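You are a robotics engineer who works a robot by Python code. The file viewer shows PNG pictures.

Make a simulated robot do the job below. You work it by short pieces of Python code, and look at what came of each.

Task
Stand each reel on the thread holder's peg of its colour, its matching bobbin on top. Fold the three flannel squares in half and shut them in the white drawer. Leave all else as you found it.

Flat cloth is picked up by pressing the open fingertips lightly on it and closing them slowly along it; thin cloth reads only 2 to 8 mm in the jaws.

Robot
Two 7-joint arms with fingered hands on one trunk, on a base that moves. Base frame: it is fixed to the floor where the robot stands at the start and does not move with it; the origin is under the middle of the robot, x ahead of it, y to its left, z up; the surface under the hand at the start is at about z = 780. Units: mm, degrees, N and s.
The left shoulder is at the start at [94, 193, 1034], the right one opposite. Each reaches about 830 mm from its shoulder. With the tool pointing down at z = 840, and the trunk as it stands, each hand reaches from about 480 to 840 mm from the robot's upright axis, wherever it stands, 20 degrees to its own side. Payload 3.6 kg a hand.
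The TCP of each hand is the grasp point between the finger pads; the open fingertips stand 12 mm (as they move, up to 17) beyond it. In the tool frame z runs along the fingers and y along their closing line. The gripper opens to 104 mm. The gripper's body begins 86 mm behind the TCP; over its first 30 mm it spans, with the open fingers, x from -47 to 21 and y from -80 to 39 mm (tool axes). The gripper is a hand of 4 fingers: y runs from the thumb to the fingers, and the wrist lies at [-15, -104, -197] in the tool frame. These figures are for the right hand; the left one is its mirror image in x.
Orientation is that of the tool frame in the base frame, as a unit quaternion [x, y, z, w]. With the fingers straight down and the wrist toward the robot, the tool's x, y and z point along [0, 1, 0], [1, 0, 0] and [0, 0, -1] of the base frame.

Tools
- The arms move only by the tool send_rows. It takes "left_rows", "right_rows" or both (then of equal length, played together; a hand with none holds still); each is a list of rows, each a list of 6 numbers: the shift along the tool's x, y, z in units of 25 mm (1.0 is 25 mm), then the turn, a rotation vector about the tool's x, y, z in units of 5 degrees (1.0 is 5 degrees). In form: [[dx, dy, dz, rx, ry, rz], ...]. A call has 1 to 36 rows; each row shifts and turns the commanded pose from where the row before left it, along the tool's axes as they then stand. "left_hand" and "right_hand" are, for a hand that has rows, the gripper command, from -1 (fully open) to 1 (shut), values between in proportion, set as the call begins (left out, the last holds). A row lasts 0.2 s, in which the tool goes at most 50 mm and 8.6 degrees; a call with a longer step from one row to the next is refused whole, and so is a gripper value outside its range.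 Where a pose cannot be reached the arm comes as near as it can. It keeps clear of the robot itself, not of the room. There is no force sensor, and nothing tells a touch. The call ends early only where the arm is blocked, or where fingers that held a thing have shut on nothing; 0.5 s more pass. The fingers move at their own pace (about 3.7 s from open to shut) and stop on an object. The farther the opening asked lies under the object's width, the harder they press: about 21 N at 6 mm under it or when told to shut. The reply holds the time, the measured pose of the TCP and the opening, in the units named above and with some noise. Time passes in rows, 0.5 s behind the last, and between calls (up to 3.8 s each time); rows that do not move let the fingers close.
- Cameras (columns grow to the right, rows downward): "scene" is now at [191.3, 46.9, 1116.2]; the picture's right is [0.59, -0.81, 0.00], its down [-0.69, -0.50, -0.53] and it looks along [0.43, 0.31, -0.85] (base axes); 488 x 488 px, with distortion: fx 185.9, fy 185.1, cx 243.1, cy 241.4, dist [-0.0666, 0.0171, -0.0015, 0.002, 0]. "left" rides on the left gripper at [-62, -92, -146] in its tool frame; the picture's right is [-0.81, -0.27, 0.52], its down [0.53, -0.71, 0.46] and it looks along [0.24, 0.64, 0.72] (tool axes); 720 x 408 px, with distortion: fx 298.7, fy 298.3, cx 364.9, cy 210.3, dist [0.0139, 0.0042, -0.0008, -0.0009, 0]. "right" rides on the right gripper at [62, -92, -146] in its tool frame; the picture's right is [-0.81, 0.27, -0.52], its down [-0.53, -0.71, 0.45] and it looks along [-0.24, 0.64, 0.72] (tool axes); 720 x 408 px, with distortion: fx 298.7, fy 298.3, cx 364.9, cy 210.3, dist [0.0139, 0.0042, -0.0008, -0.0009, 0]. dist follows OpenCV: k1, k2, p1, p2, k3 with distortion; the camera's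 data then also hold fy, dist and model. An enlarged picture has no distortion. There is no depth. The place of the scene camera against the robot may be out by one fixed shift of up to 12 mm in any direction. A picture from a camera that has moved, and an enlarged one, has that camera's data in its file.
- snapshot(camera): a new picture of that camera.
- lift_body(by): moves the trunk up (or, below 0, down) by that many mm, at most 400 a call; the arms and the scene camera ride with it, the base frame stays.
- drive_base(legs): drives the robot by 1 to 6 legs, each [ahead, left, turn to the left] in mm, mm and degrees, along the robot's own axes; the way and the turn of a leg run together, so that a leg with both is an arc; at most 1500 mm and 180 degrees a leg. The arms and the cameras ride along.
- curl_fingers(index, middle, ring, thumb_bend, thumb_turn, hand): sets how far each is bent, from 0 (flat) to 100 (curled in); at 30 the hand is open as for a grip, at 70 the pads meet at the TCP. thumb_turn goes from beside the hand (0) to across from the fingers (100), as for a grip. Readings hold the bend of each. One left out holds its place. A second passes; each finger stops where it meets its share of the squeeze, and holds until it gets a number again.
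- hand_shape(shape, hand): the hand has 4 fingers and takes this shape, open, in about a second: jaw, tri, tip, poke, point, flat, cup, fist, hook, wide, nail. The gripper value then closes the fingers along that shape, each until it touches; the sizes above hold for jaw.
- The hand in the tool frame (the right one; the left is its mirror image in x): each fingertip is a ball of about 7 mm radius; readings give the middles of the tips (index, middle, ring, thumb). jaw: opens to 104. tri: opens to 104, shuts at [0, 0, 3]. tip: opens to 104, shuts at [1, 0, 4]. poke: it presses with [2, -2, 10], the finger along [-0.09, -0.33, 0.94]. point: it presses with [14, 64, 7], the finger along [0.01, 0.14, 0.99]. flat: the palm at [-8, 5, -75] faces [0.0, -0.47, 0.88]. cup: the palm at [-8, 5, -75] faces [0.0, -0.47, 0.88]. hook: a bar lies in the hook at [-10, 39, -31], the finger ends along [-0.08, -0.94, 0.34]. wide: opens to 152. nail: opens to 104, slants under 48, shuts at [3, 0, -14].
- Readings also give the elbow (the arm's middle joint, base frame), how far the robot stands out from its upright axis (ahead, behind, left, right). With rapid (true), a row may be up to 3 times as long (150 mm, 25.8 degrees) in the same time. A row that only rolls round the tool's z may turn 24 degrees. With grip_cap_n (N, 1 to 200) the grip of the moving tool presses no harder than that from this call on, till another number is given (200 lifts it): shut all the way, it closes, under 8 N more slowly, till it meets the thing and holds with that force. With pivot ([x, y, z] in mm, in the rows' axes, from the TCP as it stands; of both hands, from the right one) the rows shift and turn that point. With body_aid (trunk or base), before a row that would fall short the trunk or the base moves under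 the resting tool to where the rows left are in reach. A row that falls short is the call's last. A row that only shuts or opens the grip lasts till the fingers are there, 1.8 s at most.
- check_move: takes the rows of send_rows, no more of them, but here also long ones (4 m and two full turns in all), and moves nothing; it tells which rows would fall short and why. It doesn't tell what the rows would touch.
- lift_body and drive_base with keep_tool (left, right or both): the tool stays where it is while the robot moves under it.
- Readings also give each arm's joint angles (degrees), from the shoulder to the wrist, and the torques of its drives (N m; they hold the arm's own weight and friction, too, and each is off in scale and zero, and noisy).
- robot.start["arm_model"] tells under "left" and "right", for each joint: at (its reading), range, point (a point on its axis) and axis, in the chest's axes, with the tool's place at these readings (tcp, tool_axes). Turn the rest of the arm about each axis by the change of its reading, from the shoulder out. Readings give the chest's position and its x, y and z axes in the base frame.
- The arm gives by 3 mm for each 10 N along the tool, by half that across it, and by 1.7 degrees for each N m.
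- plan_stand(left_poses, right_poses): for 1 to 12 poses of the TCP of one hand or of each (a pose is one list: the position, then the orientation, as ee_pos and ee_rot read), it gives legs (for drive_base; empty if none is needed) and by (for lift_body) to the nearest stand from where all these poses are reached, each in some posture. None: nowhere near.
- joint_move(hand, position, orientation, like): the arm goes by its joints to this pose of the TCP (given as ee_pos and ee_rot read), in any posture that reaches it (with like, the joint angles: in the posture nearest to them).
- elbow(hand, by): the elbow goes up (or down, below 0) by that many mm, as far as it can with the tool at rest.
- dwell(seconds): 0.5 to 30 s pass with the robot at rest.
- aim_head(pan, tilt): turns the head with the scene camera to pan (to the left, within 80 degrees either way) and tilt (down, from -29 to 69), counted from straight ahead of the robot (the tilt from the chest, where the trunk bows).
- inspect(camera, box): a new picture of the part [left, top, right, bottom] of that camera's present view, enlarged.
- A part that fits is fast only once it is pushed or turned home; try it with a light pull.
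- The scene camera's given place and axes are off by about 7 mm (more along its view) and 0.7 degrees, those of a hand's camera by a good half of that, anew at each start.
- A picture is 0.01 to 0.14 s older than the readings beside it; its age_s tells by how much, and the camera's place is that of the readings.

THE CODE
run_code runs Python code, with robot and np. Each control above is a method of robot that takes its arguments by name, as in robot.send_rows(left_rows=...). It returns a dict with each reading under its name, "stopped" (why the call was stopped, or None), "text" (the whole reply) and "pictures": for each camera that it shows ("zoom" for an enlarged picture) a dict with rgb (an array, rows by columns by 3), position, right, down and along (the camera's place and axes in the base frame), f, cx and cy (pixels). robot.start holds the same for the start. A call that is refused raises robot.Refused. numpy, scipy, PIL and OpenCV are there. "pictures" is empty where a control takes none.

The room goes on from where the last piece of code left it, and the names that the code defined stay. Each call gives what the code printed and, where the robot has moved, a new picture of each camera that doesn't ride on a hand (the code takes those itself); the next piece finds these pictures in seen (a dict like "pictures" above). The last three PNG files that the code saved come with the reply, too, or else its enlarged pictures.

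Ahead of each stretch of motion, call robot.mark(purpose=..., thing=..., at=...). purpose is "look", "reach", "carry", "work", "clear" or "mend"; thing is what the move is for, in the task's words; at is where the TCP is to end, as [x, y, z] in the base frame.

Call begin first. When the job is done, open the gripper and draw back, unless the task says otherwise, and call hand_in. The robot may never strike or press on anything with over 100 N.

Request:
begin()

```text
The code runs in /workdir/runs/start0.
time_s: 0.0
left_ee_pos: [398.3, 423.7, 921.3]
left_ee_rot: [0.708, 0.706, 0.001, 0.001]
left_opening: 103.7
left_shape: jaw
left_bend: [30.0, 30.0, 30.0, 30.0, 97.0]
left_fingertips: [[-6.5, 57.5, 3.3], [10.8, 57.9, 4.2], [27.6, 59.8, -0.4], [0.3, -59.0, 2.3]]
left_joint angles: [21.8, 65.5, 52.2, 125.2, 76.7, -97.0, 14.9]
left_joint torques: [6.4, 8.09, 6.05, 1.37, -0.09, 0.83, 0.06]
left_elbow: [84.0, 486.0, 924.0]
right_ee_pos: [484.8, -11.1, 883.7]
right_ee_rot: [0.707, 0.707, 0.0, 0.0]
right_opening: 103.7
right_shape: jaw
right_bend: [30.0, 30.0, 30.0, 30.0, 97.0]
right_fingertips: [[6.2, 58.1, 2.4], [-11.5, 58.9, 3.9], [-28.0, 59.6, 0.2], [0.2, -58.5, 1.6]]
right_joint angles: [131.1, 28.3, -85.5, 123.7, -119.5, 96.1, -87.2]
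right_joint torques: [11.54, 0.02, 4.81, -0.18, -0.45, 0.1, 0.16]
right_elbow: [381.0, -315.0, 1061.0]
trunk travel left (down, up): [-261.0, 275.0]
robot x, y, heading: [-0.1, -1.6, 0.2]
stands out: [560.0, 290.0, 550.0, 370.0]
chest position: [77.5, 0.0, 1045.6]
chest axes: [[0.8072, 0.0, -0.5902], [0.0, 1.0, 0.0], [0.5902, 0.0, 0.8072]]
head pan, tilt: [36.2, 58.1]
at 0 s; pictures: scene
```

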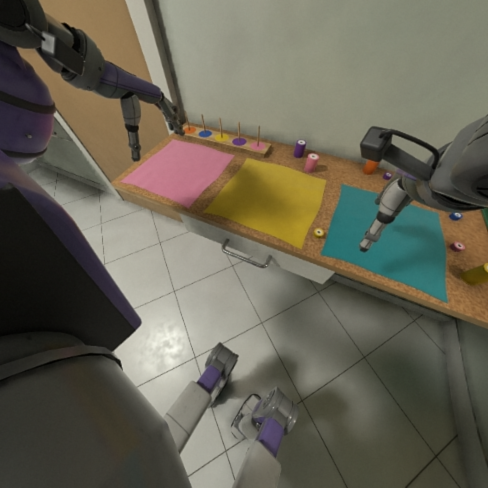

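```python
import numpy as np, json
from PIL import Image
s=robot.start
print(s.keys())
for k,v in s.items():
    if k not in('pictures','text'): print(k,v)
print({k:{kk:vv for kk,vv in v.items() if kk!='rgb'} for k,v in s['pictures'].items()})
r=robot.snapshot(camera='left'); Image.fromarray(r['pictures']['left']['rgb']).save('l.png')
print({kk:vv for kk,vv in r['pictures']['left'].items() if kk!='rgb'})
r=robot.snapshot(camera='right'); Image.fromarray(r['pictures']['right']['rgb']).save('r.png')
r=robot.inspect(camera='scene',box=[100,80,488,340]); Image.fromarray(r['pictures']['zoom']['rgb']).save('z.png')
print({kk:vv for kk,vv in r['pictures']['zoom'].items() if kk!='rgb'}, r['pictures']['zoom']['rgb'].shape)
print(r['text'])
```

```text
dict_keys(['stopped', 'text', 'time_s', 'left_ee_pos', 'left_ee_rot', 'left_opening', 'left_shape', 'left_bend', 'left_fingertips', 'left_joint angles', 'left_joint torques', 'left_elbow', 'right_ee_pos', 'right_ee_rot', 'right_opening', 'right_shape', 'right_bend', 'right_fingertips', 'right_joint angles', 'right_joint torques', 'right_elbow', 'trunk travel left (down, up)', 'robot x, y, heading', 'stands out', 'chest position', 'chest axes', 'head pan, tilt', 'pictures', 'arm_model'])
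stopped None
time_s 0.0
left_ee_pos [398.3, 423.7, 921.3]
left_ee_rot [0.708, 0.706, 0.001, 0.001]
left_opening 103.7
left_shape jaw
left_bend [30.0, 30.0, 30.0, 30.0, 97.0]
left_fingertips [[-6.5, 57.5, 3.3], [10.8, 57.9, 4.2], [27.6, 59.8, -0.4], [0.3, -59.0, 2.3]]
left_joint angles [21.8, 65.5, 52.2, 125.2, 76.7, -97.0, 14.9]
left_joint torques [6.4, 8.09, 6.05, 1.37, -0.09, 0.83, 0.06]
left_elbow [84.0, 486.0, 924.0]
right_ee_pos [484.8, -11.1, 883.7]
right_ee_rot [0.707, 0.707, 0.0, 0.0]
right_opening 103.7
right_shape jaw
right_bend [30.0, 30.0, 30.0, 30.0, 97.0]
right_fingertips [[6.2, 58.1, 2.4], [-11.5, 58.9, 3.9], [-28.0, 59.6, 0.2], [0.2, -58.5, 1.6]]
right_joint angles [131.1, 28.3, -85.5, 123.7, -119.5, 96.1, -87.2]
right_joint torques [11.54, 0.02, 4.81, -0.18, -0.45, 0.1, 0.16]
right_elbow [381.0, -315.0, 1061.0]
trunk travel left (down, up) [-261.0, 275.0]
robot x, y, heading [-0.1, -1.6, 0.2]
stands out [560.0, 290.0, 550.0, 370.0]
chest position [77.5, 0.0, 1045.6]
chest axes [[0.8072, 0.0, -0.5902], [0.0, 1.0, 0.0], [0.5902, 0.0, 0.8072]]
head pan, tilt [36.2, 58.1]
arm_model {'left': {'at': [21.76, 65.5, 52.16, 125.24, 76.7, -96.97, 14.93], 'range': [[-66.0, 170.0], [-23.0, 147.0], [-147.0, 147.0], [2.0, 144.0], [-164.0, 164.0], [-115.0, 115.0], [-172.0, 172.0]], 'point': [[20.0, 124.6, 0.0], [20.0, 192.6, 0.0], [34.4, 277.8, -36.0], [76.8, 486.1, -94.1], [100.2, 489.5, -0.3], [131.4, 439.0, 186.3], [184.1, 439.0, 170.5]], 'axis': [[0.0, -1.0, 0.0], [0.9287, 0.0, 0.3707], [-0.1537, -0.91, 0.3851], [0.9404, -0.2544, -0.2257], [-0.1591, 0.2577, -0.9531], [-0.0763, -0.9657, -0.2483], [-0.9577, 0.0017, 0.2877]], 'slides': [False, False, False, False, False, False, False], 'tcp': [332.3, 423.7, 89.1], 'tool_axes': [[0.0023, 1.0, 0.0016], [0.8061, -0.0027,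 0.5917], [0.5917, -0.0001, -0.8061]]}, 'right': {'at': [131.14, 28.26, -85.53, 123.74, -119.55, 96.13, -87.25], 'range': [[-66.0, 170.0], [-23.0, 147.0], [-147.0, 147.0], [2.0, 144.0], [-164.0, 164.0], [-115.0, 115.0], [-172.0, 172.0]], 'point': [[20.0, -124.6, 0.0], [20.0, -192.6, 0.0], [82.1, -236.9, 54.2], [235.8, -314.8, 191.6], [246.2, -220.5, 210.3], [223.6, -26.0, 207.4], [276.2, -26.0, 191.4]], 'axis': [[0.0, -1.0, 0.0], [0.6579, 0.0, -0.7531], [0.6633, -0.4735, 0.5795], [-0.6838, -0.0687, 0.7265], [-0.1154, 0.9932, -0.0147], [-0.2896, -0.0478, -0.956], [0.9571, -0.0007, -0.2899]], 'slides': [False, False, False, False, False, False, False], 'tcp': [424.3, -11.1, 109.7], 'tool_axes': [[0.0007, 1.0, 0.0], [0.8075, -0.0006, 0.5899], [0.5899, -0.0004, -0.8075]]}}
{'scene': {'position': array([ 191.3,   46.9, 1116.2]), 'right': array([ 0.5904, -0.8071,  0.    ]), 'down': array([-0.6852, -0.5012, -0.5284]), 'along': array([ 0.4265,  0.312 , -0.849 ]), 'f': 185.9, 'cx': 243.1, 'cy': 241.4, 'fy': 185.1, 'dist': array([-0.0666,  0.0171, -0.0015,  0.002 ,  0.    ]), 'model': 'radial', 'age_s': 0.037}, 'right': {'position': array([ 391.7,   52.2, 1030.1]), 'right': array([ 0.2743, -0.8109,  0.5169]), 'down': array([-0.713 , -0.5322, -0.4564]), 'along': array([ 0.6452, -0.2433, -0.7242]), 'f': 298.7, 'cx': 364.9, 'cy': 210.3, 'fy': 298.3, 'dist': array([ 0.0139,  0.0042, -0.0008, -0.0009,  0.    ]), 'model': 'radial', 'age_s': 0.047}, 'left': {'position': array([ 305.1,  360.2, 1067.1]), 'right': array([-0.2754, -0.8092, -0.519 ]), 'down': array([-0.7104,  0.535 , -0.4571]), 'along': array([ 0.6476,  0.2428, -0.7223]), 'f': 298.7, 'cx': 364.9, 'cy': 210.3, 'fy': 298.3, 'dist': array([ 0.0139,  0.0042, -0.0008, -0.0009,  0.    ]), 'model': 'radial', 'age_s': 0.038}}
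{'position': array([ 305.1,  360.2, 1067.1]), 'right': array([-0.2754, -0.8092, -0.519 ]), 'down': array([-0.7104,  0.535 , -0.4571]), 'along': array([ 0.6476,  0.2428, -0.7223]), 'f': 298.7, 'cx': 364.9, 'cy': 210.3, 'fy': 298.3, 'dist': array([ 0.0139,  0.0042, -0.0008, -0.0009,  0.    ]), 'model': 'radial', 'age_s': 0.038}
{'position': array([ 191.3,   46.9, 1116.2]), 'right': array([ 0.5904, -0.8071,  0.    ]), 'down': array([-0.6852, -0.5012, -0.5284]), 'along': array([ 0.4265,  0.312 , -0.849 ]), 'f': 219.8, 'cx': 181.1, 'cy': 283.2, 'age_s': 0.037} (488, 488, 3)
1.18 times; it has an f, cx and cy of its own
at 0 s; pictures: l.png, r.png, z.png
```

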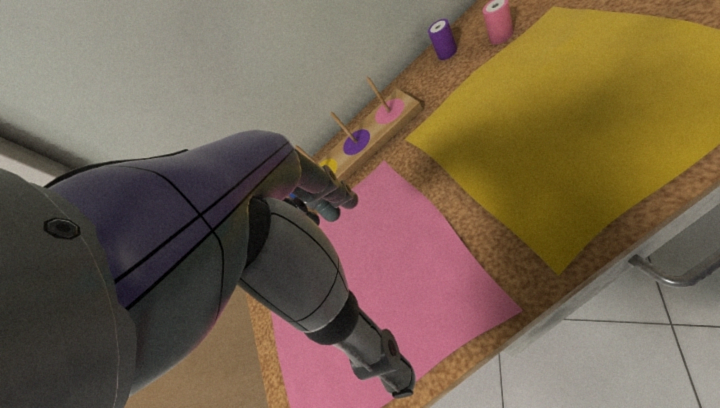

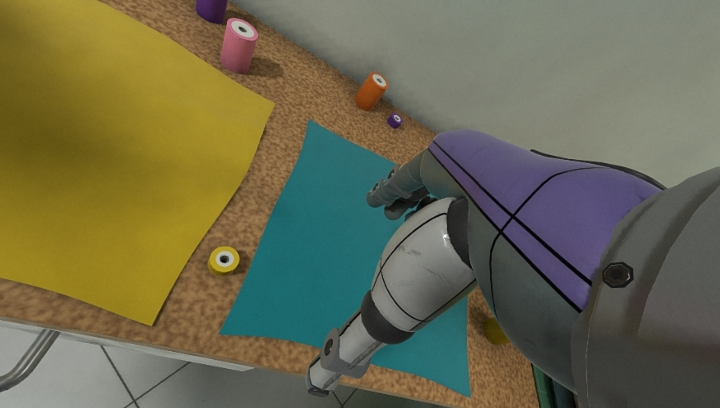

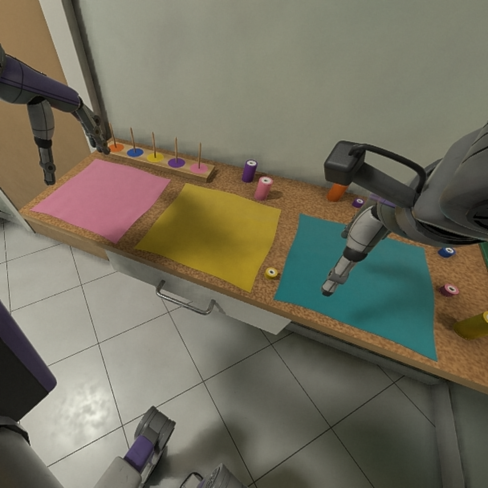

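```python
import cv2
from scipy.spatial.transform import Rotation as Rot
def unpx(p,u,v):
    f=p['f']; fy=p.get('fy',f)
    if 'dist' in p and p['dist'] is not None:
        K=np.array([[f,0,p['cx']],[0,fy,p['cy']],[0,0,1.]])
        x,y=cv2.undistortPointsIter(np.array([[[u,v]]],float),K,np.array(p['dist']),None,None,(3,100,1e-9))[0,0]
    else:
        x=(u-p['cx'])/f; y=(v-p['cy'])/fy
    d=np.array(p['right'])*x+np.array(p['down'])*y+np.array(p['along'])
    return np.array(p['position'],float),d/np.linalg.norm(d)
def onz(p,u,v,z=780):
    o,d=unpx(p,u,v); return o+d*(z-o[2])/d[2]
def proj(p,X):
    X=np.atleast_2d(np.array(X,float))-p['position']
    c=np.stack([X@p['right'],X@p['down'],X@p['along']],1)
    f=p['f']; fy=p.get('fy',f)
    K=np.array([[f,0,p['cx']],[0,fy,p['cy']],[0,0,1.]])
    d=np.array(p['dist']) if 'dist' in p else np.zeros(5)
    return cv2.projectPoints(c,np.zeros(3),np.zeros(3),K,d)[0][:,0]
def tri(obs):
    A=np.zeros((3,3));b=np.zeros(3);R=[]
    for p,u,v in obs:
        o,d=unpx(p,u,v);M=np.eye(3)-np.outer(d,d);A+=M;b+=M@o;R.append((o,d,M))
    X=np.linalg.solve(A,b)
    return X,[round(float(np.linalg.norm(M@(X-o))),1) for o,d,M in R]
P={}
def zoom(cam,box,name):
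    p=robot.inspect(camera=cam,box=[int(b) for b in box])['pictures']['zoom']; P[name]=p
    Image.fromarray(p['rgb']).save(name+'.png'); return p
def snap(cam,name):
    p=robot.snapshot(camera=cam)['pictures'][cam]; P[name]=p
    Image.fromarray(p['rgb']).save(name+'.png'); return p
np.set_printoptions(precision=1,suppress=True,linewidth=150)
P['s0']=s['pictures']['scene'];P['l0']=s['pictures']['left'];P['r0']=s['pictures']['right']
zoom('scene',[170,85,280,195],'a0')
zoom('scene',[280,115,400,235],'a1')
zoom('scene',[380,190,488,298],'a2')
```

```text
at 0 s; pictures: a0.png, a1.png, a2.png
```

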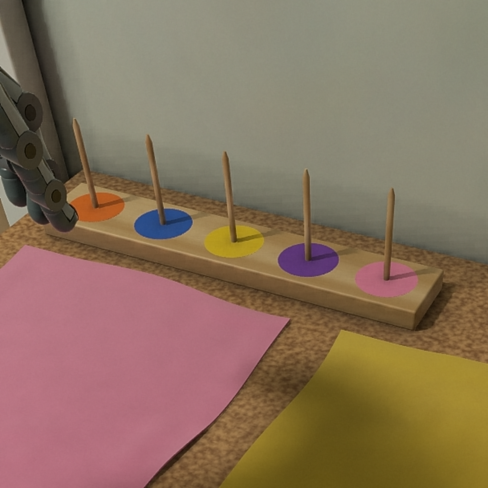

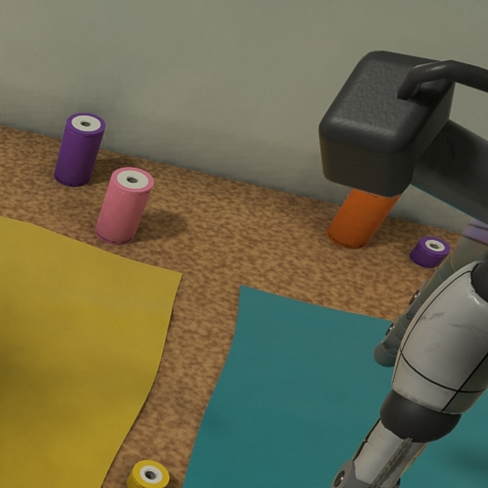

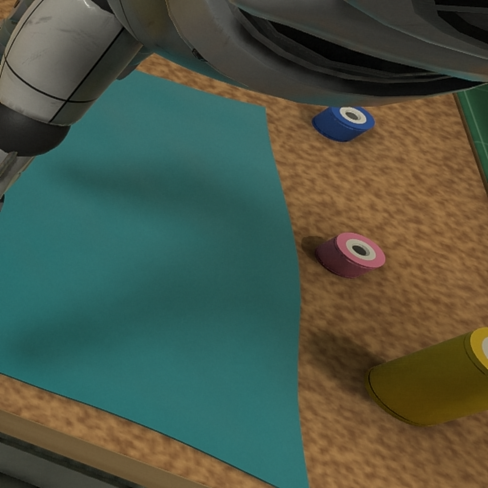

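```python
for n,(u,v) in dict(pinkpeg=(387,279),purp=(308,260),yel=(234,241),blue=(163,224),orange=(96,207)).items():
    print(n,onz(P['a0'],u,v,795))
for n,(u,v) in dict(purp=(73,176),pink=(117,231),orange=(349,237),pb=(427,258),yb=(148,484)).items():
    print(n,onz(P['a1'],u,v,780))
for u,v in [(121,181),(171,139),(234,155),(189,208),(204,212),(248,158),(326,180),(302,247),(322,254),(342,184),(438,213),(447,301)]:
    print(u,v,onz(P['s0'],u,v))
robot.mark(purpose='look',thing='reels and bobbins on the right of the table',at=[485,-11,884])
r=robot.aim_head(pan=-25,tilt=45)
P['s1']=r['pictures']['scene']; print(r['text'])
```

```text
pinkpeg [658.1 332.3 795. ]
purp [644.  393.5 795. ]
yel [631.4 454.6 795. ]
blue [617.4 514.8 795. ]
orange [604.6 575.1 795. ]
purp [712.1 218.  780. ]
pink [670.  160.3 780. ]
orange [764.5  19.6 780. ]
pb [773.6 -32.6 780. ]
yb [472.3  47.6 780. ]
121 181 [319.1 563.5 780. ]
171 139 [546.6 610.5 780. ]
234 155 [595.6 377.5 780. ]
189 208 [359.9 332.7 780. ]
204 212 [372.  294.3 780. ]
248 158 [608.1 333.8 780. ]
326 180 [654.6 104.7 780. ]
302 247 [421.9  62.3 780. ]
322 254 [431.3  20.9 780. ]
342 184 [666.1  63.  780. ]
438 213 [ 713.2 -172.   780. ]
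447 301 [ 477. -213.  780.]
Traceback (most recent call last):
  File "code3", line 10, in <module>
    P['s1']=r['pictures']['scene']; print(r['text'])
            ~~~~~~~~~~~~~^^^^^^^^^
KeyError: 'scene'
at 2 s; pictures: scene
```

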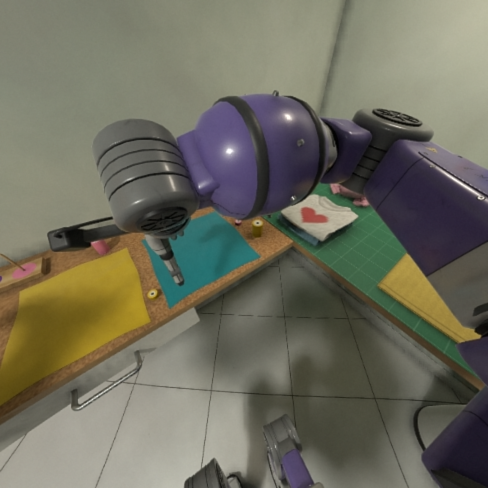

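```python
P['s1']=seen['scene']
print({k:v for k,v in P['s1'].items() if k!='rgb'})
zoom('scene',[190,170,310,290],'b0')
zoom('scene',[40,280,220,460],'b1')
zoom('right',[330,30,490,190],'b2')
```

```text
{'position': array([ 213.7,  -40.3, 1136.1]), 'right': array([-0.4, -0.9,  0. ]), 'down': array([-0.6,  0.3, -0.7]), 'along': array([ 0.6, -0.3, -0.7]), 'f': 185.9, 'cx': 243.1, 'cy': 241.4, 'fy': 185.1, 'dist': array([-0.1,  0. , -0. ,  0. ,  0. ]), 'model': 'radial', 'age_s': 0.039}
at 2 s; pictures: b0.png, b1.png, b2.png
```

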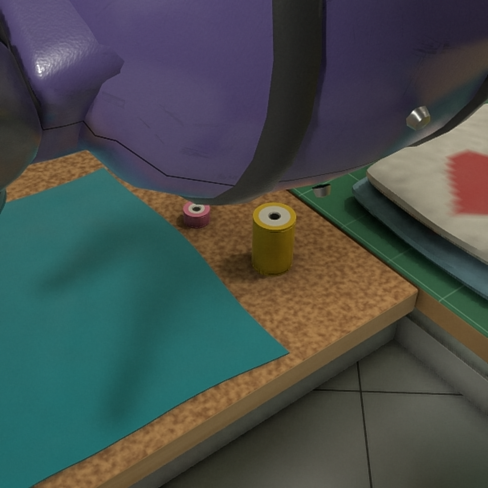

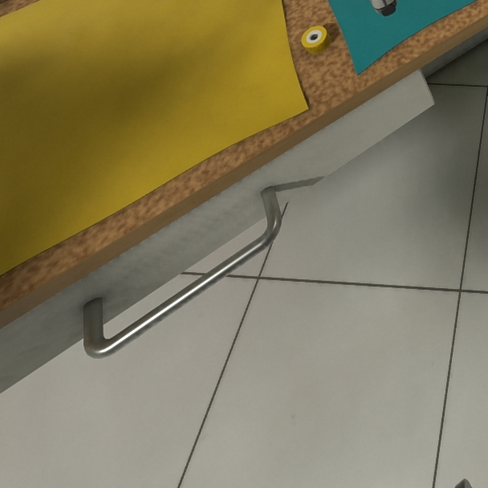

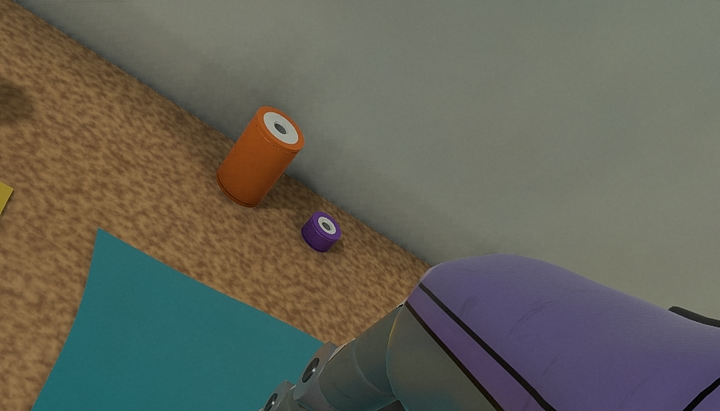

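```python
zoom('left',[300,50,440,190],'c0')
zoom('left',[410,0,530,68],'c1')
zoom('right',[180,0,320,90],'c2')
```

```text
at 2 s; pictures: c0.png, c1.png, c2.png
```

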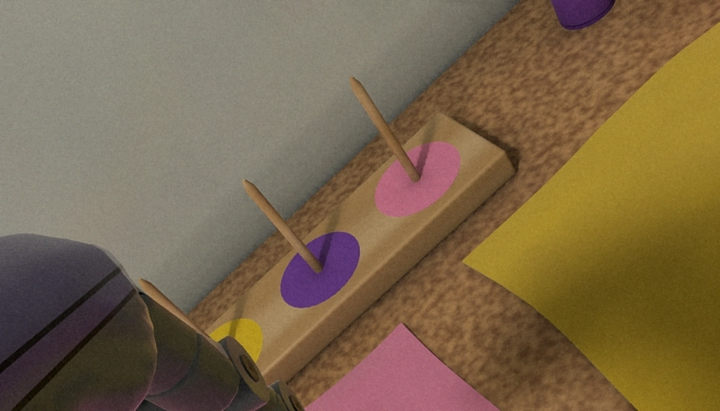

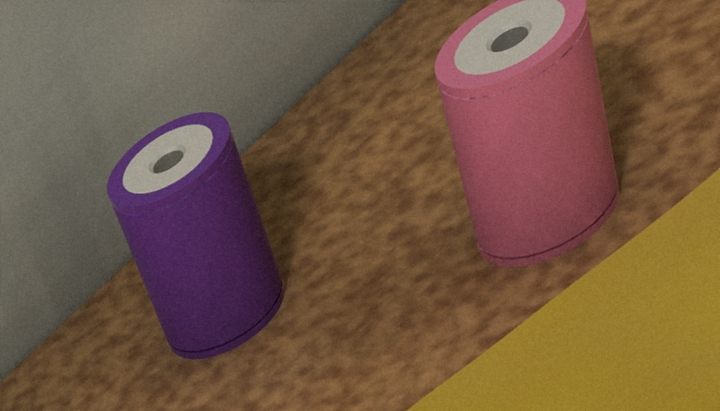

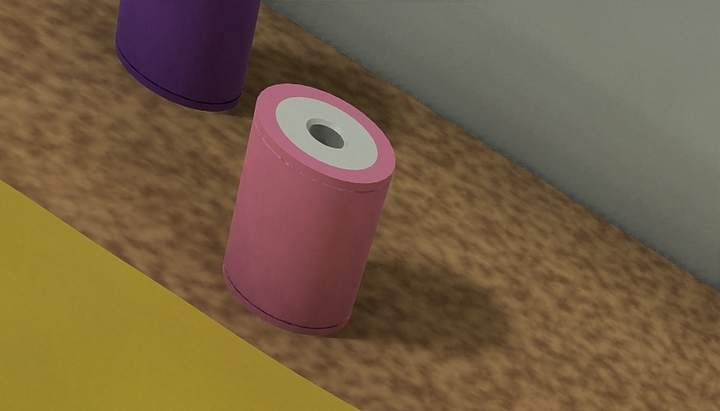

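```python
def T(name,*obs):
    X,e=tri([(P[n],u,v) for n,u,v in obs]); print(name,X,e); return X
T('pink top',('c1',510,37),('c2',326,133),('a1',132,180))
T('pink top LR',('c1',510,37),('c2',326,133))
T('purple top',('c1',168,160),('a1',86,123))
T('orange top',('b2',280,128),('s0',374,160))
T('pinkpeg tip',('c0',353,77),('a0',393,187))
T('pinkpeg base',('c0',417,179),('a0',387,279))
T('purppeg tip',('c0',246,180),('a0',306,169))
T('purppeg base',('c0',320,270),('a0',308,260))
T('yelpeg tip',('c0',141,279),('a0',225,151))
T('purple bob',('b2',326,226),('a1',435,245))
T('yellow bob',('r0',225,259),('a1',151,475),('b1',314,37))
T('pink bob',('a2',360,249),('b0',197,209))
T('yellow cloth FR',('r0',153,325),('b1',308,110),('s0',302,247))
T('yellow cloth BR',('r0',275,103),('a1',181,273))
T('teal BL',('r0',309,120),('a1',240,286))
T('yellow BL',('c0',463,262),('a0',341,331))
T('pink BR',('c0',403,324),('a0',290,319))
th=np.radians(11.5);A=np.array([np.cos(th),np.sin(th),0]);B=np.array([-np.sin(th),np.cos(th),0])
def ab(X): return np.array([X@A,X@B,X[2]])
print('wall')
for n,u,v in [('c0',200,303),('c0',520,3),('c1',3,378),('c1',400,3),('c2',270,3),('c2',717,290),('b2',25,3),('b2',420,258),('a1',3,127),('a1',300,199),('a0',485,264),('a0',100,175)]:
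    print(n,ab(onz(P[n],u,v)))
print('front edge')
for n,u,v in [('b1',3,306),('b1',480,10),('b0',416,291),('b0',110,487),('r0',5,317),('r0',400,397),('l0',719,185),('l0',430,402)]:
    print(n,ab(onz(P[n],u,v)))
T('handle right root',('b1',268,190),('s0',270,257))
T('handle right root',('b1',268,190),('r0',52,333))
T('handle left root',('b1',93,300),('l0',634,260))
```

```text
pink top [697.6 175.3 814.5] [4.8, 8.2, 12.2]
pink top LR [693.9 179.4 822.7] [0.4, 0.4]
purple top [759.  233.6 803.9] [7.4, 7.4]
orange top [1218.     6.9  591.6] [9.4, 9.4]
pinkpeg tip [703.9 358.4 841.2] [8.1, 8.1]
pinkpeg base [708.6 360.1 769.8] [7.9, 7.9]
purppeg tip [691.6 427.1 839.8] [8.8, 8.8]
purppeg base [697.2 430.2 767.4] [8.3, 8.3]
yelpeg tip [682.9 498.3 837. ] [9.3, 9.3]
purple bob [1053.9  -69.9  636. ] [2.4, 2.4]
yellow bob [491.7  57.6 762.5] [7.5, 8.9, 5.3]
pink bob [ 589.6 -198.3  810.8] [2.6, 2.6]
yellow cloth FR [427.8  70.4 763.5] [7.9, 6.9, 8.7]
yellow cloth BR [689.4 114.8 761.9] [9.4, 9.4]
teal BL [752.8  75.7 721.7] [7.8, 7.8]
yellow BL [652.3 364.1 752.5] [7.6, 7.6]
pink BR [641.3 406.4 751.6] [7.2, 7.2]
wall
c0 [823.  345.9 780. ]
c0 [819.2  99.3 780. ]
c1 [821.8 128.2 780. ]
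c1 [820.6 -11.2 780. ]
c2 [824.4  81.2 780. ]
c2 [820.9 -62.3 780. ]
b2 [826.1  14.5 780. ]
b2 [ 818.6 -264.3  780. ]
a1 [783.8 144.1 780. ]
a1 [785.4 -95.1 780. ]
a0 [785.8 141.7 780. ]
a0 [777.3 490.  780. ]
front edge
b1 [407.4 158.7 780. ]
b1 [ 413.  -168.5  780. ]
b0 [ 406.2 -401.3  780. ]
b0 [ 401.1 -158.7  780. ]
r0 [424.3  55.9 780. ]
r0 [ 419.3 -212.4  780. ]
l0 [422.5 113.4 780. ]
l0 [424.9 387.5 780. ]
handle right root [388.2 113.1 728.9] [0.0, 0.0]
handle right root [412.6 140.4 669.7] [4.9, 4.9]
handle left root [385.6 245.6 693.3] [4.0, 4.0]
at 2 s; pictures: none, as the robot has not moved
```

```python
from scipy.optimize import least_squares
CAM={'s0':'scene','s1':'scene','a0':'scene','a1':'scene','a2':'scene','b0':'scene','b1':'scene','b2':'right','r0':'right','c2':'right','l0':'left','c0':'left','c1':'left'}
CAL={'scene':np.zeros(6),'left':np.zeros(6),'right':np.zeros(6)}
SH=np.zeros(3)
def corr(n,cal=None,sh=None):
    cal=CAL if cal is None else cal; sh=SH if sh is None else sh
    p=dict(P[n]);c=cal[CAM[n]]
    M=np.stack([p['right'],p['down'],p['along']],1)
    U,_,Vt=np.linalg.svd(M);M=U@Vt
    p['position']=p['position']+M@c[:3]+(sh if CAM[n]=='scene' else 0)
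    M2=M@Rot.from_rotvec(np.radians(c[3:])).as_matrix()
    p['right'],p['down'],p['along']=M2.T
    return p
OBS={
'pinktop':[('c1',510,37),('c2',326,133),('a1',132,180)],
'purptop':[('c1',168,160),('a1',86,123)],
'pkt':[('c0',353,77),('a0',393,187)],'pkb':[('c0',417,179),('a0',387,279)],
'put':[('c0',246,180),('a0',306,169)],'pub':[('c0',320,270),('a0',308,260)],
'yet':[('c0',141,279),('a0',225,151)],
'pbob':[('b2',326,226),('a1',435,245)],
'ybob':[('r0',225,259),('a1',151,475),('b1',314,37)],
'kbob':[('a2',360,249),('b0',197,209)],
'T_yFR':[('r0',153,325),('b1',308,110),('s0',302,247)],
'T_yBR':[('r0',275,103),('a1',181,273)],
'T_tBL':[('r0',309,120),('a1',240,286),('b2',98,227)],
'T_yBL':[('c0',463,262),('a0',341,331)],
'T_pBR':[('c0',403,324),('a0',290,319)],
'T_tFL':[('r0',221,334),('b1',358,73),('s0',322,254)],
'T_tFR':[('r0',471,396),('b0',289,352),('s0',447,301)],
'T_tBR':[('a2',265,107),('b0',104,167)],
'T_yFL':[('l0',559,274),('s0',204,212)],
'T_pFR':[('l0',521,312),('s0',189,208)],
}
def BA(OBS,verbose=True):
    global SH
    names=list(OBS)
    X0=[tri([(corr(n),u,v) for n,u,v in OBS[k]])[0] for k in names]
    x0=np.r_[CAL['scene'],CAL['left'],CAL['right'],SH,780,np.ravel(X0)]
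    def res(x):
        cal={'scene':x[:6],'left':x[6:12],'right':x[12:18]};sh=x[18:21];zt=x[21];X=x[22:].reshape(-1,3)
        r=[x[:3]/[4,4,7],x[3:6]/.5,x[6:9]/2.5,x[9:12]/.3,x[12:15]/2.5,x[15:18]/.3,sh/7,[(zt-780)/5]]
        pc={}
        for k,Xi in zip(names,X):
            for n,u,v in OBS[k]:
                if n not in pc: pc[n]=corr(n,cal,sh)
                o,d=unpx(pc[n],u,v);w=Xi-o
                sig=np.hypot(0.6,np.linalg.norm(w)*1.0/pc[n]['f'])
                r.append((w-d*(w@d))/sig)
            if k.startswith('T_'): r.append([(Xi[2]-zt-1.5)/1.0])
        return np.concatenate(r)
    o=least_squares(res,x0,loss='soft_l1');x=o.x
    CAL['scene'],CAL['left'],CAL['right']=x[:6],x[6:12],x[12:18];SH=x[18:21]
    out=dict(zip(names,x[22:].reshape(-1,3)))
    if verbose:
        with np.printoptions(precision=2): print(CAL,SH,x[21],o.cost)
        for k in names: print(k,out[k],ab(out[k]),tri([(corr(n),u,v) for n,u,v in OBS[k]])[1])
    return out
PT=BA(OBS)
```

```text
{'scene': array([-2.6 , -4.05,  0.41,  0.7 , -0.01,  0.47]), 'left': array([ 0.49, -0.22, -0.17,  0.02,  0.02, -0.06]), 'right': array([-0.18,  0.23,  0.63,  0.05, -0.01, -0.11])} [-0.74  8.14  7.83] 780.0228233106777 7.233870928192697
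pinktop [692.8 179.2 823.2] [714.6  37.5 823.2] [0.2, 0.1, 0.3]
purptop [740.2 239.2 823.4] [773.   86.8 823.4] [0.3, 0.3]
pkt [684.6 358.  861.3] [742.2 214.4 861.3] [0.2, 0.2]
pkb [686.5 359.2 795.4] [744.3 215.1 795.4] [0.1, 0.1]
put [670.6 422.3 861.6] [741.3 280.2 861.6] [0.0, 0.0]
pub [672.7 424.  795.6] [743.8 281.4 795.6] [0.0, 0.0]
yet [659.6 487.8 861.1] [743.6 346.5 861.1] [0.1, 0.1]
pbob [776.5 -19.  802.6] [ 757.1 -173.5  802.6] [0.5, 0.5]
ybob [484.6  63.  789.3] [487.4 -34.9 789.3] [0.1, 0.2, 0.2]
kbob [ 631.9 -208.2  792.5] [ 577.7 -330.1  792.5] [0.1, 0.1]
T_yFR [427.4  76.2 781.5] [434.  -10.6 781.5] [0.4, 2.5, 2.5]
T_yBR [674.9 118.5 781.5] [685.  -18.4 781.5] [0.0, 0.0]
T_tBL [686.6  78.5 781.4] [688.5 -60.  781.4] [1.0, 0.3, 0.7]
T_yBL [630.6 362.5 781.4] [690.2 229.5 781.4] [0.4, 0.4]
T_pBR [619.  401.5 781.7] [686.6 270.1 781.7] [0.1, 0.1]
T_tFL [439.5  35.6 781.7] [437.8 -52.7 781.7] [0.8, 0.4, 0.6]
T_tFR [ 483.1 -206.3  781.6] [ 432.3 -298.4  781.6] [0.4, 1.1, 1.4]
T_tBR [ 731.3 -166.4  781.6] [ 683.4 -308.8  781.6] [0.2, 0.2]
T_yFL [383.8 318.2 781.5] [439.5 235.3 781.5] [0.2, 0.2]
T_pFR [370.7 360.  781.4] [435.  278.9 781.4] [0.7, 0.7]
at 2 s; pictures: none, as the robot has not moved
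```

```python
def oz(n,u,v,z): return onz(corr(n),u,v,z)
for nm,n,u,v,z in [('orange reel','b2',280,128,823.3),('purple bob','b2',326,226,790.5),('purple bob','a1',435,245,790.5),('blue bob','a2',353,116,790.5),('pink bob','a2',360,249,790.5),('pink bob','b0',197,209,790.5),('yellow reel','b0',274,215,823.3),('ybob','r0',225,259,790.5),('blue peg','a0',148,134,861.3),('or peg','a0',76,117,861.3),('corner','b0',417,291,780),('cornerL','s0',110,184,780)]:
    X=oz(n,u,v,z);print(nm,X,ab(X))
# sizes
def size(n,p1,p2,z): return np.linalg.norm(oz(n,*p1,z)-oz(n,*p2,z))
print('reel d',size('c2',(257,106),(394,168),823.3),'hole',size('c2',(309,127),(343,142),822),'white',size('c2',(277,112),(376,157),823.3))
print('bob d',size('b0',(183,208),(211,209),790.5), size('r0',(210,258),(240,259),790.5))
AM=s['arm_model']
def fk(side,q):
    m=AM[side];R=np.eye(3);t=np.zeros(3);pts=[]
    for i in range(7):
        p=np.array(m['point'][i]);ax=np.array(m['axis'][i]);ax=ax/np.linalg.norm(ax)
        pts.append(R@p+t)
        Ri=Rot.from_rotvec(ax*np.radians(q[i]-m['at'][i])).as_matrix()
        t=t+R@(p-Ri@p);R=R@Ri
    return R@np.array(m['tcp'])+t,R@np.array(m['tool_axes']).T,np.array(pts)
def chest_at(a0,b0,head=11.5,pos=(77.5,0,1045.6),bow=36.17):
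    Rz=Rot.from_euler('z',head,degrees=True).as_matrix()
    return A*a0+B*b0+Rz@np.array(pos),Rz@Rot.from_euler('y',bow,degrees=True).as_matrix()
def ik(side,ch,pos,R,q0=None):
    m=AM[side];rg=np.array(m['range']);q0=np.array(m['at'] if q0 is None else q0,float)
    pc=ch[1].T@(pos-ch[0]);Rc=ch[1].T@R
    def res(q):
        p,Rr,_=fk(side,q)
        return np.r_[p-pc,Rot.from_matrix(Rc.T@Rr).as_rotvec()*300,(q-q0)*0.01]
    o=least_squares(res,np.clip(q0,rg[:,0]+3.01,rg[:,1]-3.01),bounds=(rg[:,0]+3,rg[:,1]-3),max_nfev=60)
    return o.x,np.linalg.norm(o.fun[:6]),ch[0]+ch[1]@fk(side,o.x)[2][3]
def W(a,b,z): return A*a+B*b+np.array([0,0,z])
def ori(yaw=0,pitch=0,roll=0):
    # yaw: tool y from wall normal, CCW; pitch about tool y; roll about tool x
    R0=np.array([[0,1,0],[1,0,0],[0,0,-1.]]).T
    return Rot.from_euler('z',11.5+yaw,degrees=True).as_matrix()@R0@Rot.from_euler('y',pitch,degrees=True).as_matrix()@Rot.from_euler('x',roll,degrees=True).as_matrix()
print(ori(90,-20)[:,2],ori(0,0,-20)[:,2])
for a0,b0 in [(100,200),(150,200),(150,250),(200,220)]:
    ch=chest_at(a0,b0);print('stand',a0,b0)
    for nm,pos,R in [('orpeg',W(743,479,900),ori(55,-20)),('orpeg0',W(743,479,900),ori(45,0)),('pkpeg',W(743,215,830),ori(45,0)),('purbob',W(790,-180,790),ori(80,-20)),('purbob2',W(790,-180,790),ori(-80,30)),('yreel',W(495,-355,815),ori(0)),('bbob',W(660,-350,790),ori(0)),('ybob',W(487,-35,790),ori(20))]:
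        q,e,el=ik('right',ch,pos,R);print('  ',nm,round(e,1),q,ab(el))
```

```text
orange reel [790.   31.9 823.3] [ 780.5 -126.2  823.3]
purple bob [796.3 -22.5 790.5] [ 775.8 -180.8  790.5]
purple bob [799.5 -22.5 790.5] [ 778.9 -181.4  790.5]
blue bob [ 738.4 -202.2  790.5] [ 683.3 -345.3  790.5]
pink bob [ 634.5 -209.9  790.5] [ 579.9 -332.1  790.5]
pink bob [ 634.5 -209.3  790.5] [ 580.  -331.5  790.5]
yellow reel [ 566.7 -238.3  823.3] [ 507.8 -346.5  823.3]
ybob [484.2  63.1 790.5] [487.  -34.7 790.5]
blue peg [646.4 551.8 861.3] [743.4 411.8 861.3]
or peg [635.5 616.7 861.3] [745.7 477.7 861.3]
corner [ 494.8 -316.   780. ] [ 421.9 -408.3  780. ]
cornerL [305.5 620.8 780. ] [423.1 547.4 780. ]
reel d 29.579963807146534 hole 7.383387932439921 white 21.41937179648101
bob d 21.722065285177607 21.001836705202418
[ 0.3  0.1 -0.9] [ 0.3  0.1 -0.9]
stand 100 200
   orpeg 31.7 [ 133.   -20.   -90.5   45.3 -110.2   56.1 -169. ] [ 475.   141.5 1067.1]
   orpeg0 31.0 [ 133.   -20.   -90.    36.6  -93.4   54.4 -165.4] [ 474.9  141.5 1067.4]
   pkpeg 0.0 [ 119.8   23.   -81.2   78.6 -103.9   58.6 -168.4] [ 490.9  -87.8 1005.4]
   purbob 49.6 [ 118.6   32.1 -144.     5.  -161.   -79.3 -126.4] [ 461.7 -143.7  974.3]
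   purbob2 0.0 [ 114.1   52.2  -86.4   83.6 -143.3   76.7  -49.6] [ 403.4 -221.4  990.7]
   yreel 42.9 [  72.7  116.2  -62.7  111.4  -90.    24.4 -169. ] [ 136.2 -284.  1133.9]
   bbob 39.8 [ 163.1   79.2 -144.    84.1  -92.2   35.5 -169. ] [ 268.2 -295.8 1060.4]
   ybob 25.5 [  63.9   90.3  -39.8  141.  -119.3   51.7 -140.8] [ 221.4 -304.7 1029. ]
stand 150 200
   orpeg 13.2 [ 134.   -20.   -90.    53.3 -113.    61.5 -161.2] [ 524.2  141.5 1072.6]
   orpeg0 7.0 [ 134.3  -20.   -90.    43.9  -96.2   58.1 -157.4] [ 524.1  141.5 1073.8]
   pkpeg 0.0 [ 133.    28.2 -100.6   93.7 -100.1   48.  -153.5] [ 530.6 -115.1 1062.9]
   purbob 61.5 [ 117.9   34.6 -144.     5.  -161.   -84.7 -127.3] [ 504.2 -155.6  972.3]
   purbob2 0.0 [ 113.3   60.3  -87.3   97.9 -144.3   80.8  -44.6] [ 419.5 -249.1  995. ]
   yreel 48.8 [  69.   125.   -68.9  118.   -90.    13.7 -169. ] [ 167.5 -263.7 1171.4]
   bbob 34.8 [  28.   101.4  -13.3   92.9  -90.    30.7 -169. ] [ 279.5 -299.8 1084.2]
   ybob 60.7 [  38.9  109.7  -27.1  141.  -116.2   28.  -138.5] [ 265.2 -290.8 1127.6]
stand 150 250
   orpeg 0.0 [ 133.   -12.4  -88.    62.9 -115.3   65.1 -160. ] [ 539.9  152.9 1070.2]
   orpeg0 0.0 [ 128.   -10.6  -78.8   57.2 -109.1   66.  -155.5] [ 544.7  143.  1049. ]
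   pkpeg 0.0 [ 118.7   36.1  -81.    96.8 -105.8   59.6 -162.7] [ 510.9 -103.5 1003.6]
   purbob 49.8 [ 117.8   38.5 -144.     5.  -161.   -85.1 -130.3] [ 492.3 -123.6  973.6]
   purbob2 0.0 [ 113.6   64.5  -87.8   93.8 -142.9   73.9  -49.5] [ 400.5 -211.8 1000.1]
   yreel 71.9 [  62.1  124.6  -68.1  112.4  -90.     7.6 -169. ] [ 185.9 -214.9 1177.8]
   bbob 60.7 [  25.7  102.8  -14.6   88.9  -90.    26.8 -169. ] [ 282.6 -248.5 1089.6]
   ybob 35.9 [  55.2  117.   -48.7  141.  -112.5   18.8 -148.4] [ 222.  -230.6 1155.5]
stand 200 220
   orpeg 0.0 [ 134.2  -15.8  -88.4   68.4 -117.5   68.9 -151.3] [ 583.   140.5 1075.3]
   orpeg0 0.0 [ 129.   -12.4  -80.9   65.4 -111.6   67.9 -144.6] [ 591.7  122.2 1053.4]
   pkpeg 0.0 [ 121.4   36.2  -85.3  108.2 -111.2   60.3 -148.9] [ 561.8 -133.5 1013.7]
   purbob 77.5 [ 117.    39.  -144.     5.  -161.   -90.3 -129.8] [ 539.9 -155.7  970.4]
   purbob2 0.0 [ 113.6   69.8  -89.7  108.9 -144.8   80.7  -42. ] [ 425.4 -255.4 1004.6]
   yreel 0.0 [  53.1  132.   -74.1  105.6 -161.   -25.   -96.6] [ 246.5 -223.2 1216. ]
   bbob 43.7 [  53.6  106.3  -43.8   99.3  -90.    25.1 -169. ] [ 293.2 -277.7 1105.3]
   ybob 80.1 [  41.3  126.2  -48.7  141.  -117.     0.6 -144.3] [ 297.8 -237.2 1201.6]
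at 2 s; pictures: none, as the robot has not moved
```

```python
def fkJ(side,q):
    m=AM[side];R=np.eye(3);t=np.zeros(3);pts=[];axs=[]
    for i in range(7):
        p=MP[side][i];ax=MA[side][i]
        pts.append(R@p+t);axs.append(R@ax)
        a=np.radians(q[i]-m['at'][i]);K=MK[side][i]
        Ri=np.eye(3)+np.sin(a)*K+(1-np.cos(a))*K@K
        t=t+R@(p-Ri@p);R=R@Ri
    p=R@np.array(m['tcp'])+t;pts=np.array(pts);axs=np.array(axs)
    J=np.vstack([np.cross(axs,p-pts).T,axs.T*300])
    return p,R@MT[side],pts,J
MP={k:np.array(AM[k]['point']) for k in AM};MA={k:np.array(AM[k]['axis'])/np.linalg.norm(AM[k]['axis'],axis=1)[:,None] for k in AM}
MK={k:[np.array([[0,-a[2],a[1]],[a[2],0,-a[0]],[-a[1],a[0],0]]) for a in MA[k]] for k in AM}
MT={k:Rot.from_matrix(np.array(AM[k]['tool_axes']).T).as_matrix() for k in AM}
def ik(side,ch,pos,R,q0=None,it=60,center=0.3):
    m=AM[side];rg=np.array(m['range']);q=np.array(m['at'] if q0 is None else q0,float)
    pc=ch[1].T@(pos-ch[0]);Rc=ch[1].T@R;mid=rg.mean(1);half=(rg[:,1]-rg[:,0])/2
    for k in range(it):
        p,Rr,pts,J=fkJ(side,q)
        e=np.r_[pc-p,cv2.Rodrigues(Rc@Rr.T)[0].ravel()*300]
        n=np.linalg.norm(e); e=e*min(1,80/max(n,1e-9))
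        Jp=J.T@np.linalg.inv(J@J.T+100*np.eye(6))
        g=-((q-mid)/half)**5*center*(k<it-8)
        dq=Jp@e+(np.eye(7)-Jp@J)@g
        q=np.clip(q+np.degrees(dq),rg[:,0],rg[:,1])
    marg=np.min(np.minimum(q-rg[:,0],rg[:,1]-q))
    return q,n,marg,ch[0]+ch[1]@pts[3]
import time;t0=time.time()
seed=[70,45,-50,100,-100,80,-60]
def scan(side,ch,nm,pos,pitches=(0,),yaws=(-90,-60,-30,0,30,60,90),seed=seed):
    for pt in pitches:
        out=[]
        for y in yaws:
            R=Rot.from_rotvec(-B*np.radians(pt)).as_matrix()@ori(y)
            q,e,mg,el=ik(side,ch,pos,R,seed)
            out.append('%4d'%mg if e<2 else '   x')
        print('  %-8s tilt %2d'%(nm,pt),' '.join(out))
for a0,b0 in [(50,150),(120,200),(150,250),(0,0)]:
    ch=chest_at(a0,b0);print('stand',a0,b0,'yaws -90..90')
    for nm,pos,pts in [('orpeg',W(743,479,900),(0,25)),('pkpeg',W(743,215,830),(0,25)),('purreel',W(773,87,815),(0,25)),('purbob',W(777,-181,790),(0,25)),('yreel',W(508,-346,815),(0,)),('bbob',W(683,-345,790),(0,)),('ybob',W(487,-35,790),(0,))]:
        scan('right',ch,nm,pos,pts)
print(time.time()-t0)
```

```text
stand 50 150 yaws -90..90
  orpeg    tilt  0    x    x    x    x    x    x    x
  orpeg    tilt 25    x    x    x    x    x    x    x
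  pkpeg    tilt  0    x    x   11   24   18    x    x
  pkpeg    tilt 25    x    7   18   16   16   10   33
  purreel  tilt  0    x    7   31   41    1    x    x
  purreel  tilt 25   17   28   19    7   19    x   44
  purbob   tilt  0    x   38   44   11    x    x    x
  purbob   tilt 25   35   19    7   17    x    x    x
  yreel    tilt  0   11   29   29    x    x    x    x
  bbob     tilt  0   28   37   38    x    x    x    x
  ybob     tilt  0   10   11    2    0    6    x    x
stand 120 200 yaws -90..90
  orpeg    tilt  0    x    x    x    x    x    x    x
  orpeg    tilt 25    x    x    x    x    3    7    0
  pkpeg    tilt  0    0   16   27   38   34    x    x
  pkpeg    tilt 25   13   17   25   10    9   22   35
  purreel  tilt  0   11   21   32   41   13    x    x
  purreel  tilt 25   18   22   13    1   14    4   55
  purbob   tilt  0   22   33   38   14    x    x    x
  purbob   tilt 25   30   13    3   18    x    x   38
  yreel    tilt  0   29   24   25    x    x    x    x
  bbob     tilt  0   25   35   33    x    x    x    x
  ybob     tilt  0    5    x    x    x    x    x    x
stand 150 250 yaws -90..90
  orpeg    tilt  0    x    x    x    0   10    x    x
  orpeg    tilt 25    x    x    x    4   14   19   16
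  pkpeg    tilt  0    8   16   25   38   34    x    x
  pkpeg    tilt 25   14   16   21    6    8   19   35
  purreel  tilt  0   12   20   30   39   11    x    x
  purreel  tilt 25   17   20    8    0   16    x   54
  purbob   tilt  0   22   34   39    6    x    x    x
  purbob   tilt 25   27   11    5   25    x    x   35
  yreel    tilt  0   29   28   23    x    x    x    x
  bbob     tilt  0   28   36   23    x    x    x    x
  ybob     tilt  0    x    x    x    x    x    x    x
stand 0 0 yaws -90..90
  orpeg    tilt  0    x    x    x    x    x    x    x
  orpeg    tilt 25    x    x    x    x    x    x    x
  pkpeg    tilt  0    x    x    x    x    x    x    x
  pkpeg    tilt 25    x    x    x    x    x    x    x
  purreel  tilt  0    x    x    x    x    x    x    x
  purreel  tilt 25    x    x    x   16   23    x    x
  purbob   tilt  0    x    x   33   20    x    x    x
  purbob   tilt 25   15   30   14    9   21    x    x
  yreel    tilt  0    7   15   20   24    x    x    x
  bbob     tilt  0   22   34   39   17    x    x    x
  ybob     tilt  0   12   16   21   18   18    8    x
2.3356103897094727
at 2 s; pictures: none, as the robot has not moved
```

```python
robot.mark(purpose='look',thing='free room left of the table',at=[485,-11,884])
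r=robot.aim_head(pan=55,tilt=35)
snap('scene','s2');CAM['s2']='scene'
print(r['text'])
zoom('scene',[60,40,360,340],'d0');CAM['d0']='scene'
```

```text
time_s: 3.6
left_ee_pos: [398.3, 423.7, 921.4]
left_ee_rot: [0.708, 0.706, 0.001, 0.001]
left_opening: 103.7
left_shape: jaw
left_bend: [30.0, 30.0, 30.0, 30.0, 97.0]
left_fingertips: [[-6.5, 57.5, 3.3], [10.8, 57.9, 4.2], [27.6, 59.8, -0.4], [0.3, -59.0, 2.3]]
left_joint angles: [21.8, 65.5, 52.2, 125.2, 76.7, -97.0, 14.9]
left_joint torques: [6.6, 7.73, 6.53, 0.78, -0.05, 0.76, 0.1]
left_elbow: [84.0, 486.0, 924.0]
right_ee_pos: [484.7, -11.1, 883.7]
right_ee_rot: [0.707, 0.707, 0.0, 0.0]
right_opening: 103.7
right_shape: jaw
right_bend: [30.0, 30.0, 30.0, 30.0, 97.0]
right_fingertips: [[6.2, 58.1, 2.4], [-11.5, 58.9, 3.9], [-28.0, 59.6, 0.2], [0.2, -58.5, 1.6]]
right_joint angles: [131.1, 28.3, -85.5, 123.7, -119.5, 96.1, -87.2]
right_joint torques: [11.46, -0.11, 4.58, 0.04, -0.4, 0.06, 0.2]
right_elbow: [381.0, -315.0, 1061.0]
trunk travel left (down, up): [-261.0, 275.0]
robot x, y, heading: [-0.1, -1.6, 0.2]
stands out: [560.0, 290.0, 550.0, 370.0]
chest position: [77.5, 0.0, 1045.6]
chest axes: [[0.8072, 0.0, -0.5902], [0.0, 1.0, 0.0], [0.5902, 0.0, 0.8072]]
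head pan, tilt: [54.9, 35.0]
at 4 s; pictures: scene, s2.png, d0.png
```

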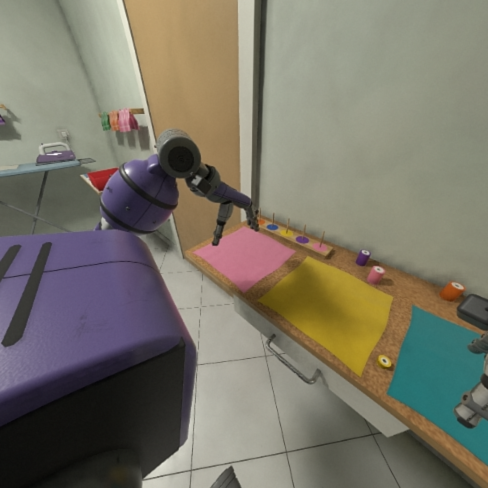

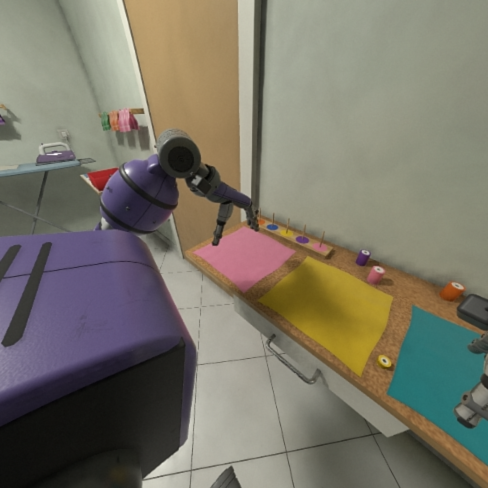

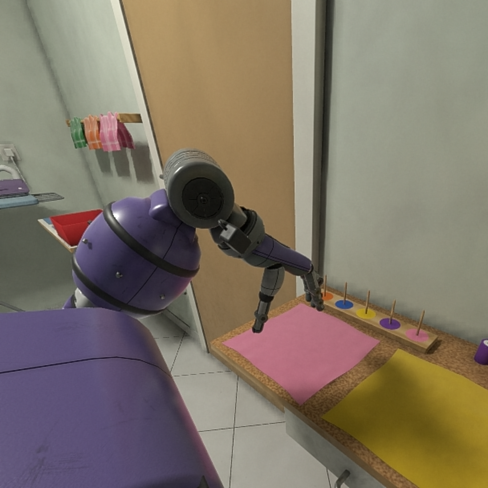

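```python
def Z(cam,box,name): CAM[name]=cam; return zoom(cam,box,name)
def S(cam,name): CAM[name]=cam; return snap(cam,name)
Z('scene',[225,270,425,470],'d1');Z('scene',[245,185,345,285],'d2');Z('left',[600,220,720,310],'d3')
```

```text
at 4 s; pictures: d1.png, d2.png, d3.png
```

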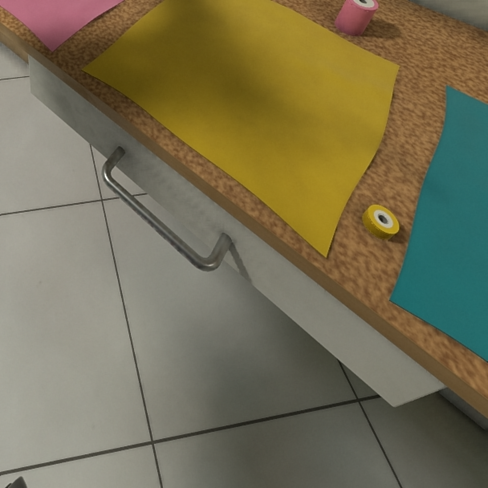

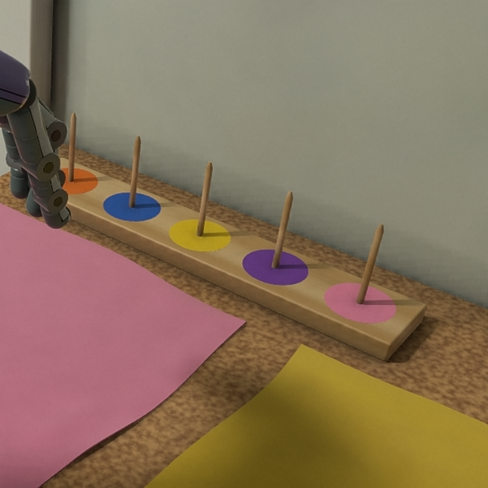

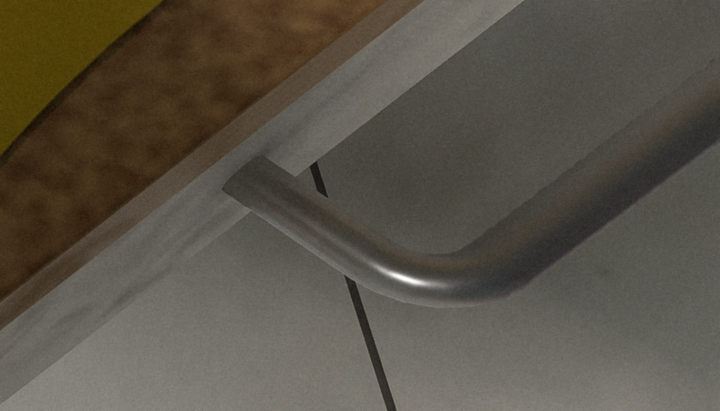

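```python
OBS['pkt'].append(('d2',381,224));OBS['put'].append(('d2',290,191));OBS['yet'].append(('d2',210,162))
OBS['pkb'].append(('d2',361,302));OBS['pub'].append(('d2',275,267))
OBS['T_yBL'].append(('d2',301,345));OBS['T_pBR'].append(('d2',246,322))
OBS['T_yFR'].append(('d1',326,257));OBS['T_yBR'].append(('d1',399,66));OBS['T_tBL'].append(('d1',448,86));OBS['T_tFL'].append(('d1',390,300));OBS['T_yFL'].append(('d1',84,69));OBS['T_pFR'].append(('d1',51,51));OBS['ybob'].append(('d1',383,218))
OBS['hL']=[('d1',120,153),('b1',93,304),('d3',243,177)]
OBS['hR']=[('d1',225,240),('b1',268,192),('r0',52,334)]
OBS['dBR']=[('d1',394,406),('b1',436,105)]
PT=BA(OBS)
def ona(n,u,v,a):
    o,d=unpx(corr(n),u,v);return o+d*(a-o@A)/(d@A)
af=ab(PT['hL'])[0]
print(ab(ona('d1',394,406,af)),ab(ona('d1',31,92,af)),ab(ona('d1',446,388,af)),ab(ona('d1',28,55,af)))
zh=PT['hL'][2]
print(ab(oz('d1',157,226,zh)),ab(oz('b1',190,296,zh)),ab(oz('d3',650,160,zh)))
print('door frame',ab(ona('d2',55,100,821)),ab(ona('d2',33,100,800)))
```

```text
{'scene': array([-2.17, -6.92, -2.76,  0.56, -0.21,  0.4 ]), 'left': array([ 0.35, -0.06, -0.27,  0.05,  0.1 , -0.01]), 'right': array([-0.09,  0.22,  0.73,  0.03,  0.02, -0.16])} [-0.37  6.22  5.26] 780.2665477135221 12.006488934192845
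pinktop [692.2 178.7 823.4] [713.9  37.1 823.4] [0.1, 0.2, 0.2]
purptop [739.1 238.8 823.7] [771.9  86.6 823.7] [0.3, 0.3]
pkt [683.1 357.5 861.7] [740.7 214.2 861.7] [0.1, 0.5, 0.5]
pkb [686.  358.6 795.6] [743.8 214.6 795.6] [0.2, 0.3, 0.5]
put [669.4 421.7 862.1] [740.  279.7 862.1] [0.0, 0.1, 0.1]
pub [672.1 423.4 795.9] [743.  280.9 795.9] [0.1, 0.4, 0.4]
yet [658.1 486.8 861.6] [742.  345.8 861.6] [0.3, 0.1, 0.3]
pbob [775.4 -19.  803.1] [ 756.  -173.2  803.1] [0.4, 0.4]
ybob [484.1  62.5 790.9] [486.8 -35.2 790.9] [0.2, 0.7, 0.1, 0.7]
kbob [ 632.  -208.3  793.1] [ 577.8 -330.1  793.1] [0.1, 0.1]
T_yFR [427.3  75.8 781.7] [433.8 -10.9 781.7] [0.4, 2.2, 3.1, 1.2]
T_yBR [674.3 118.1 781.7] [684.3 -18.7 781.7] [0.3, 0.3, 0.4]
T_tBL [686.2  78.1 781.7] [688.  -60.3 781.7] [0.8, 0.8, 0.8, 0.5]
T_yBL [629.9 361.9 781.6] [689.4 229.1 781.6] [0.4, 0.4, 0.1]
T_pBR [618.4 401.  781.9] [686.  269.7 781.9] [0.1, 0.2, 0.3]
T_tFL [439.4  35.5 781.8] [437.6 -52.8 781.8] [0.5, 0.4, 2.1, 2.0]
T_tFR [ 483.5 -206.9  781.8] [ 432.5 -299.2  781.8] [0.4, 1.2, 1.5]
T_tBR [ 731.4 -166.2  781.8] [ 683.6 -308.7  781.8] [0.3, 0.3]
T_yFL [384.2 318.1 781.8] [439.9 235.1 781.8] [0.6, 0.7, 1.3]
T_pFR [370.3 360.  781.7] [434.7 279.  781.7] [0.5, 1.3, 1.0]
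hL [386.2 249.8 712.3] [428.2 167.8 712.3] [1.5, 0.7, 0.8]
hR [408.6 133.  711.7] [426.9  48.9 711.7] [0.5, 0.7, 0.2]
dBR [441.3 -11.  666.4] [430.3 -98.7 666.4] [1.1, 1.1]
[428.2 -96.6 674. ] [428.2 311.  679.5] [428.2 -98.  748. ] [428.2 312.7 752.8]
[392.7 101.3 712.3] [391.5 110.8 712.3] [391.9 123.4 712.3]
door frame [821.  561.5 823.3] [800.  571.4 827.1]
at 4 s; pictures: none, as the robot has not moved
```

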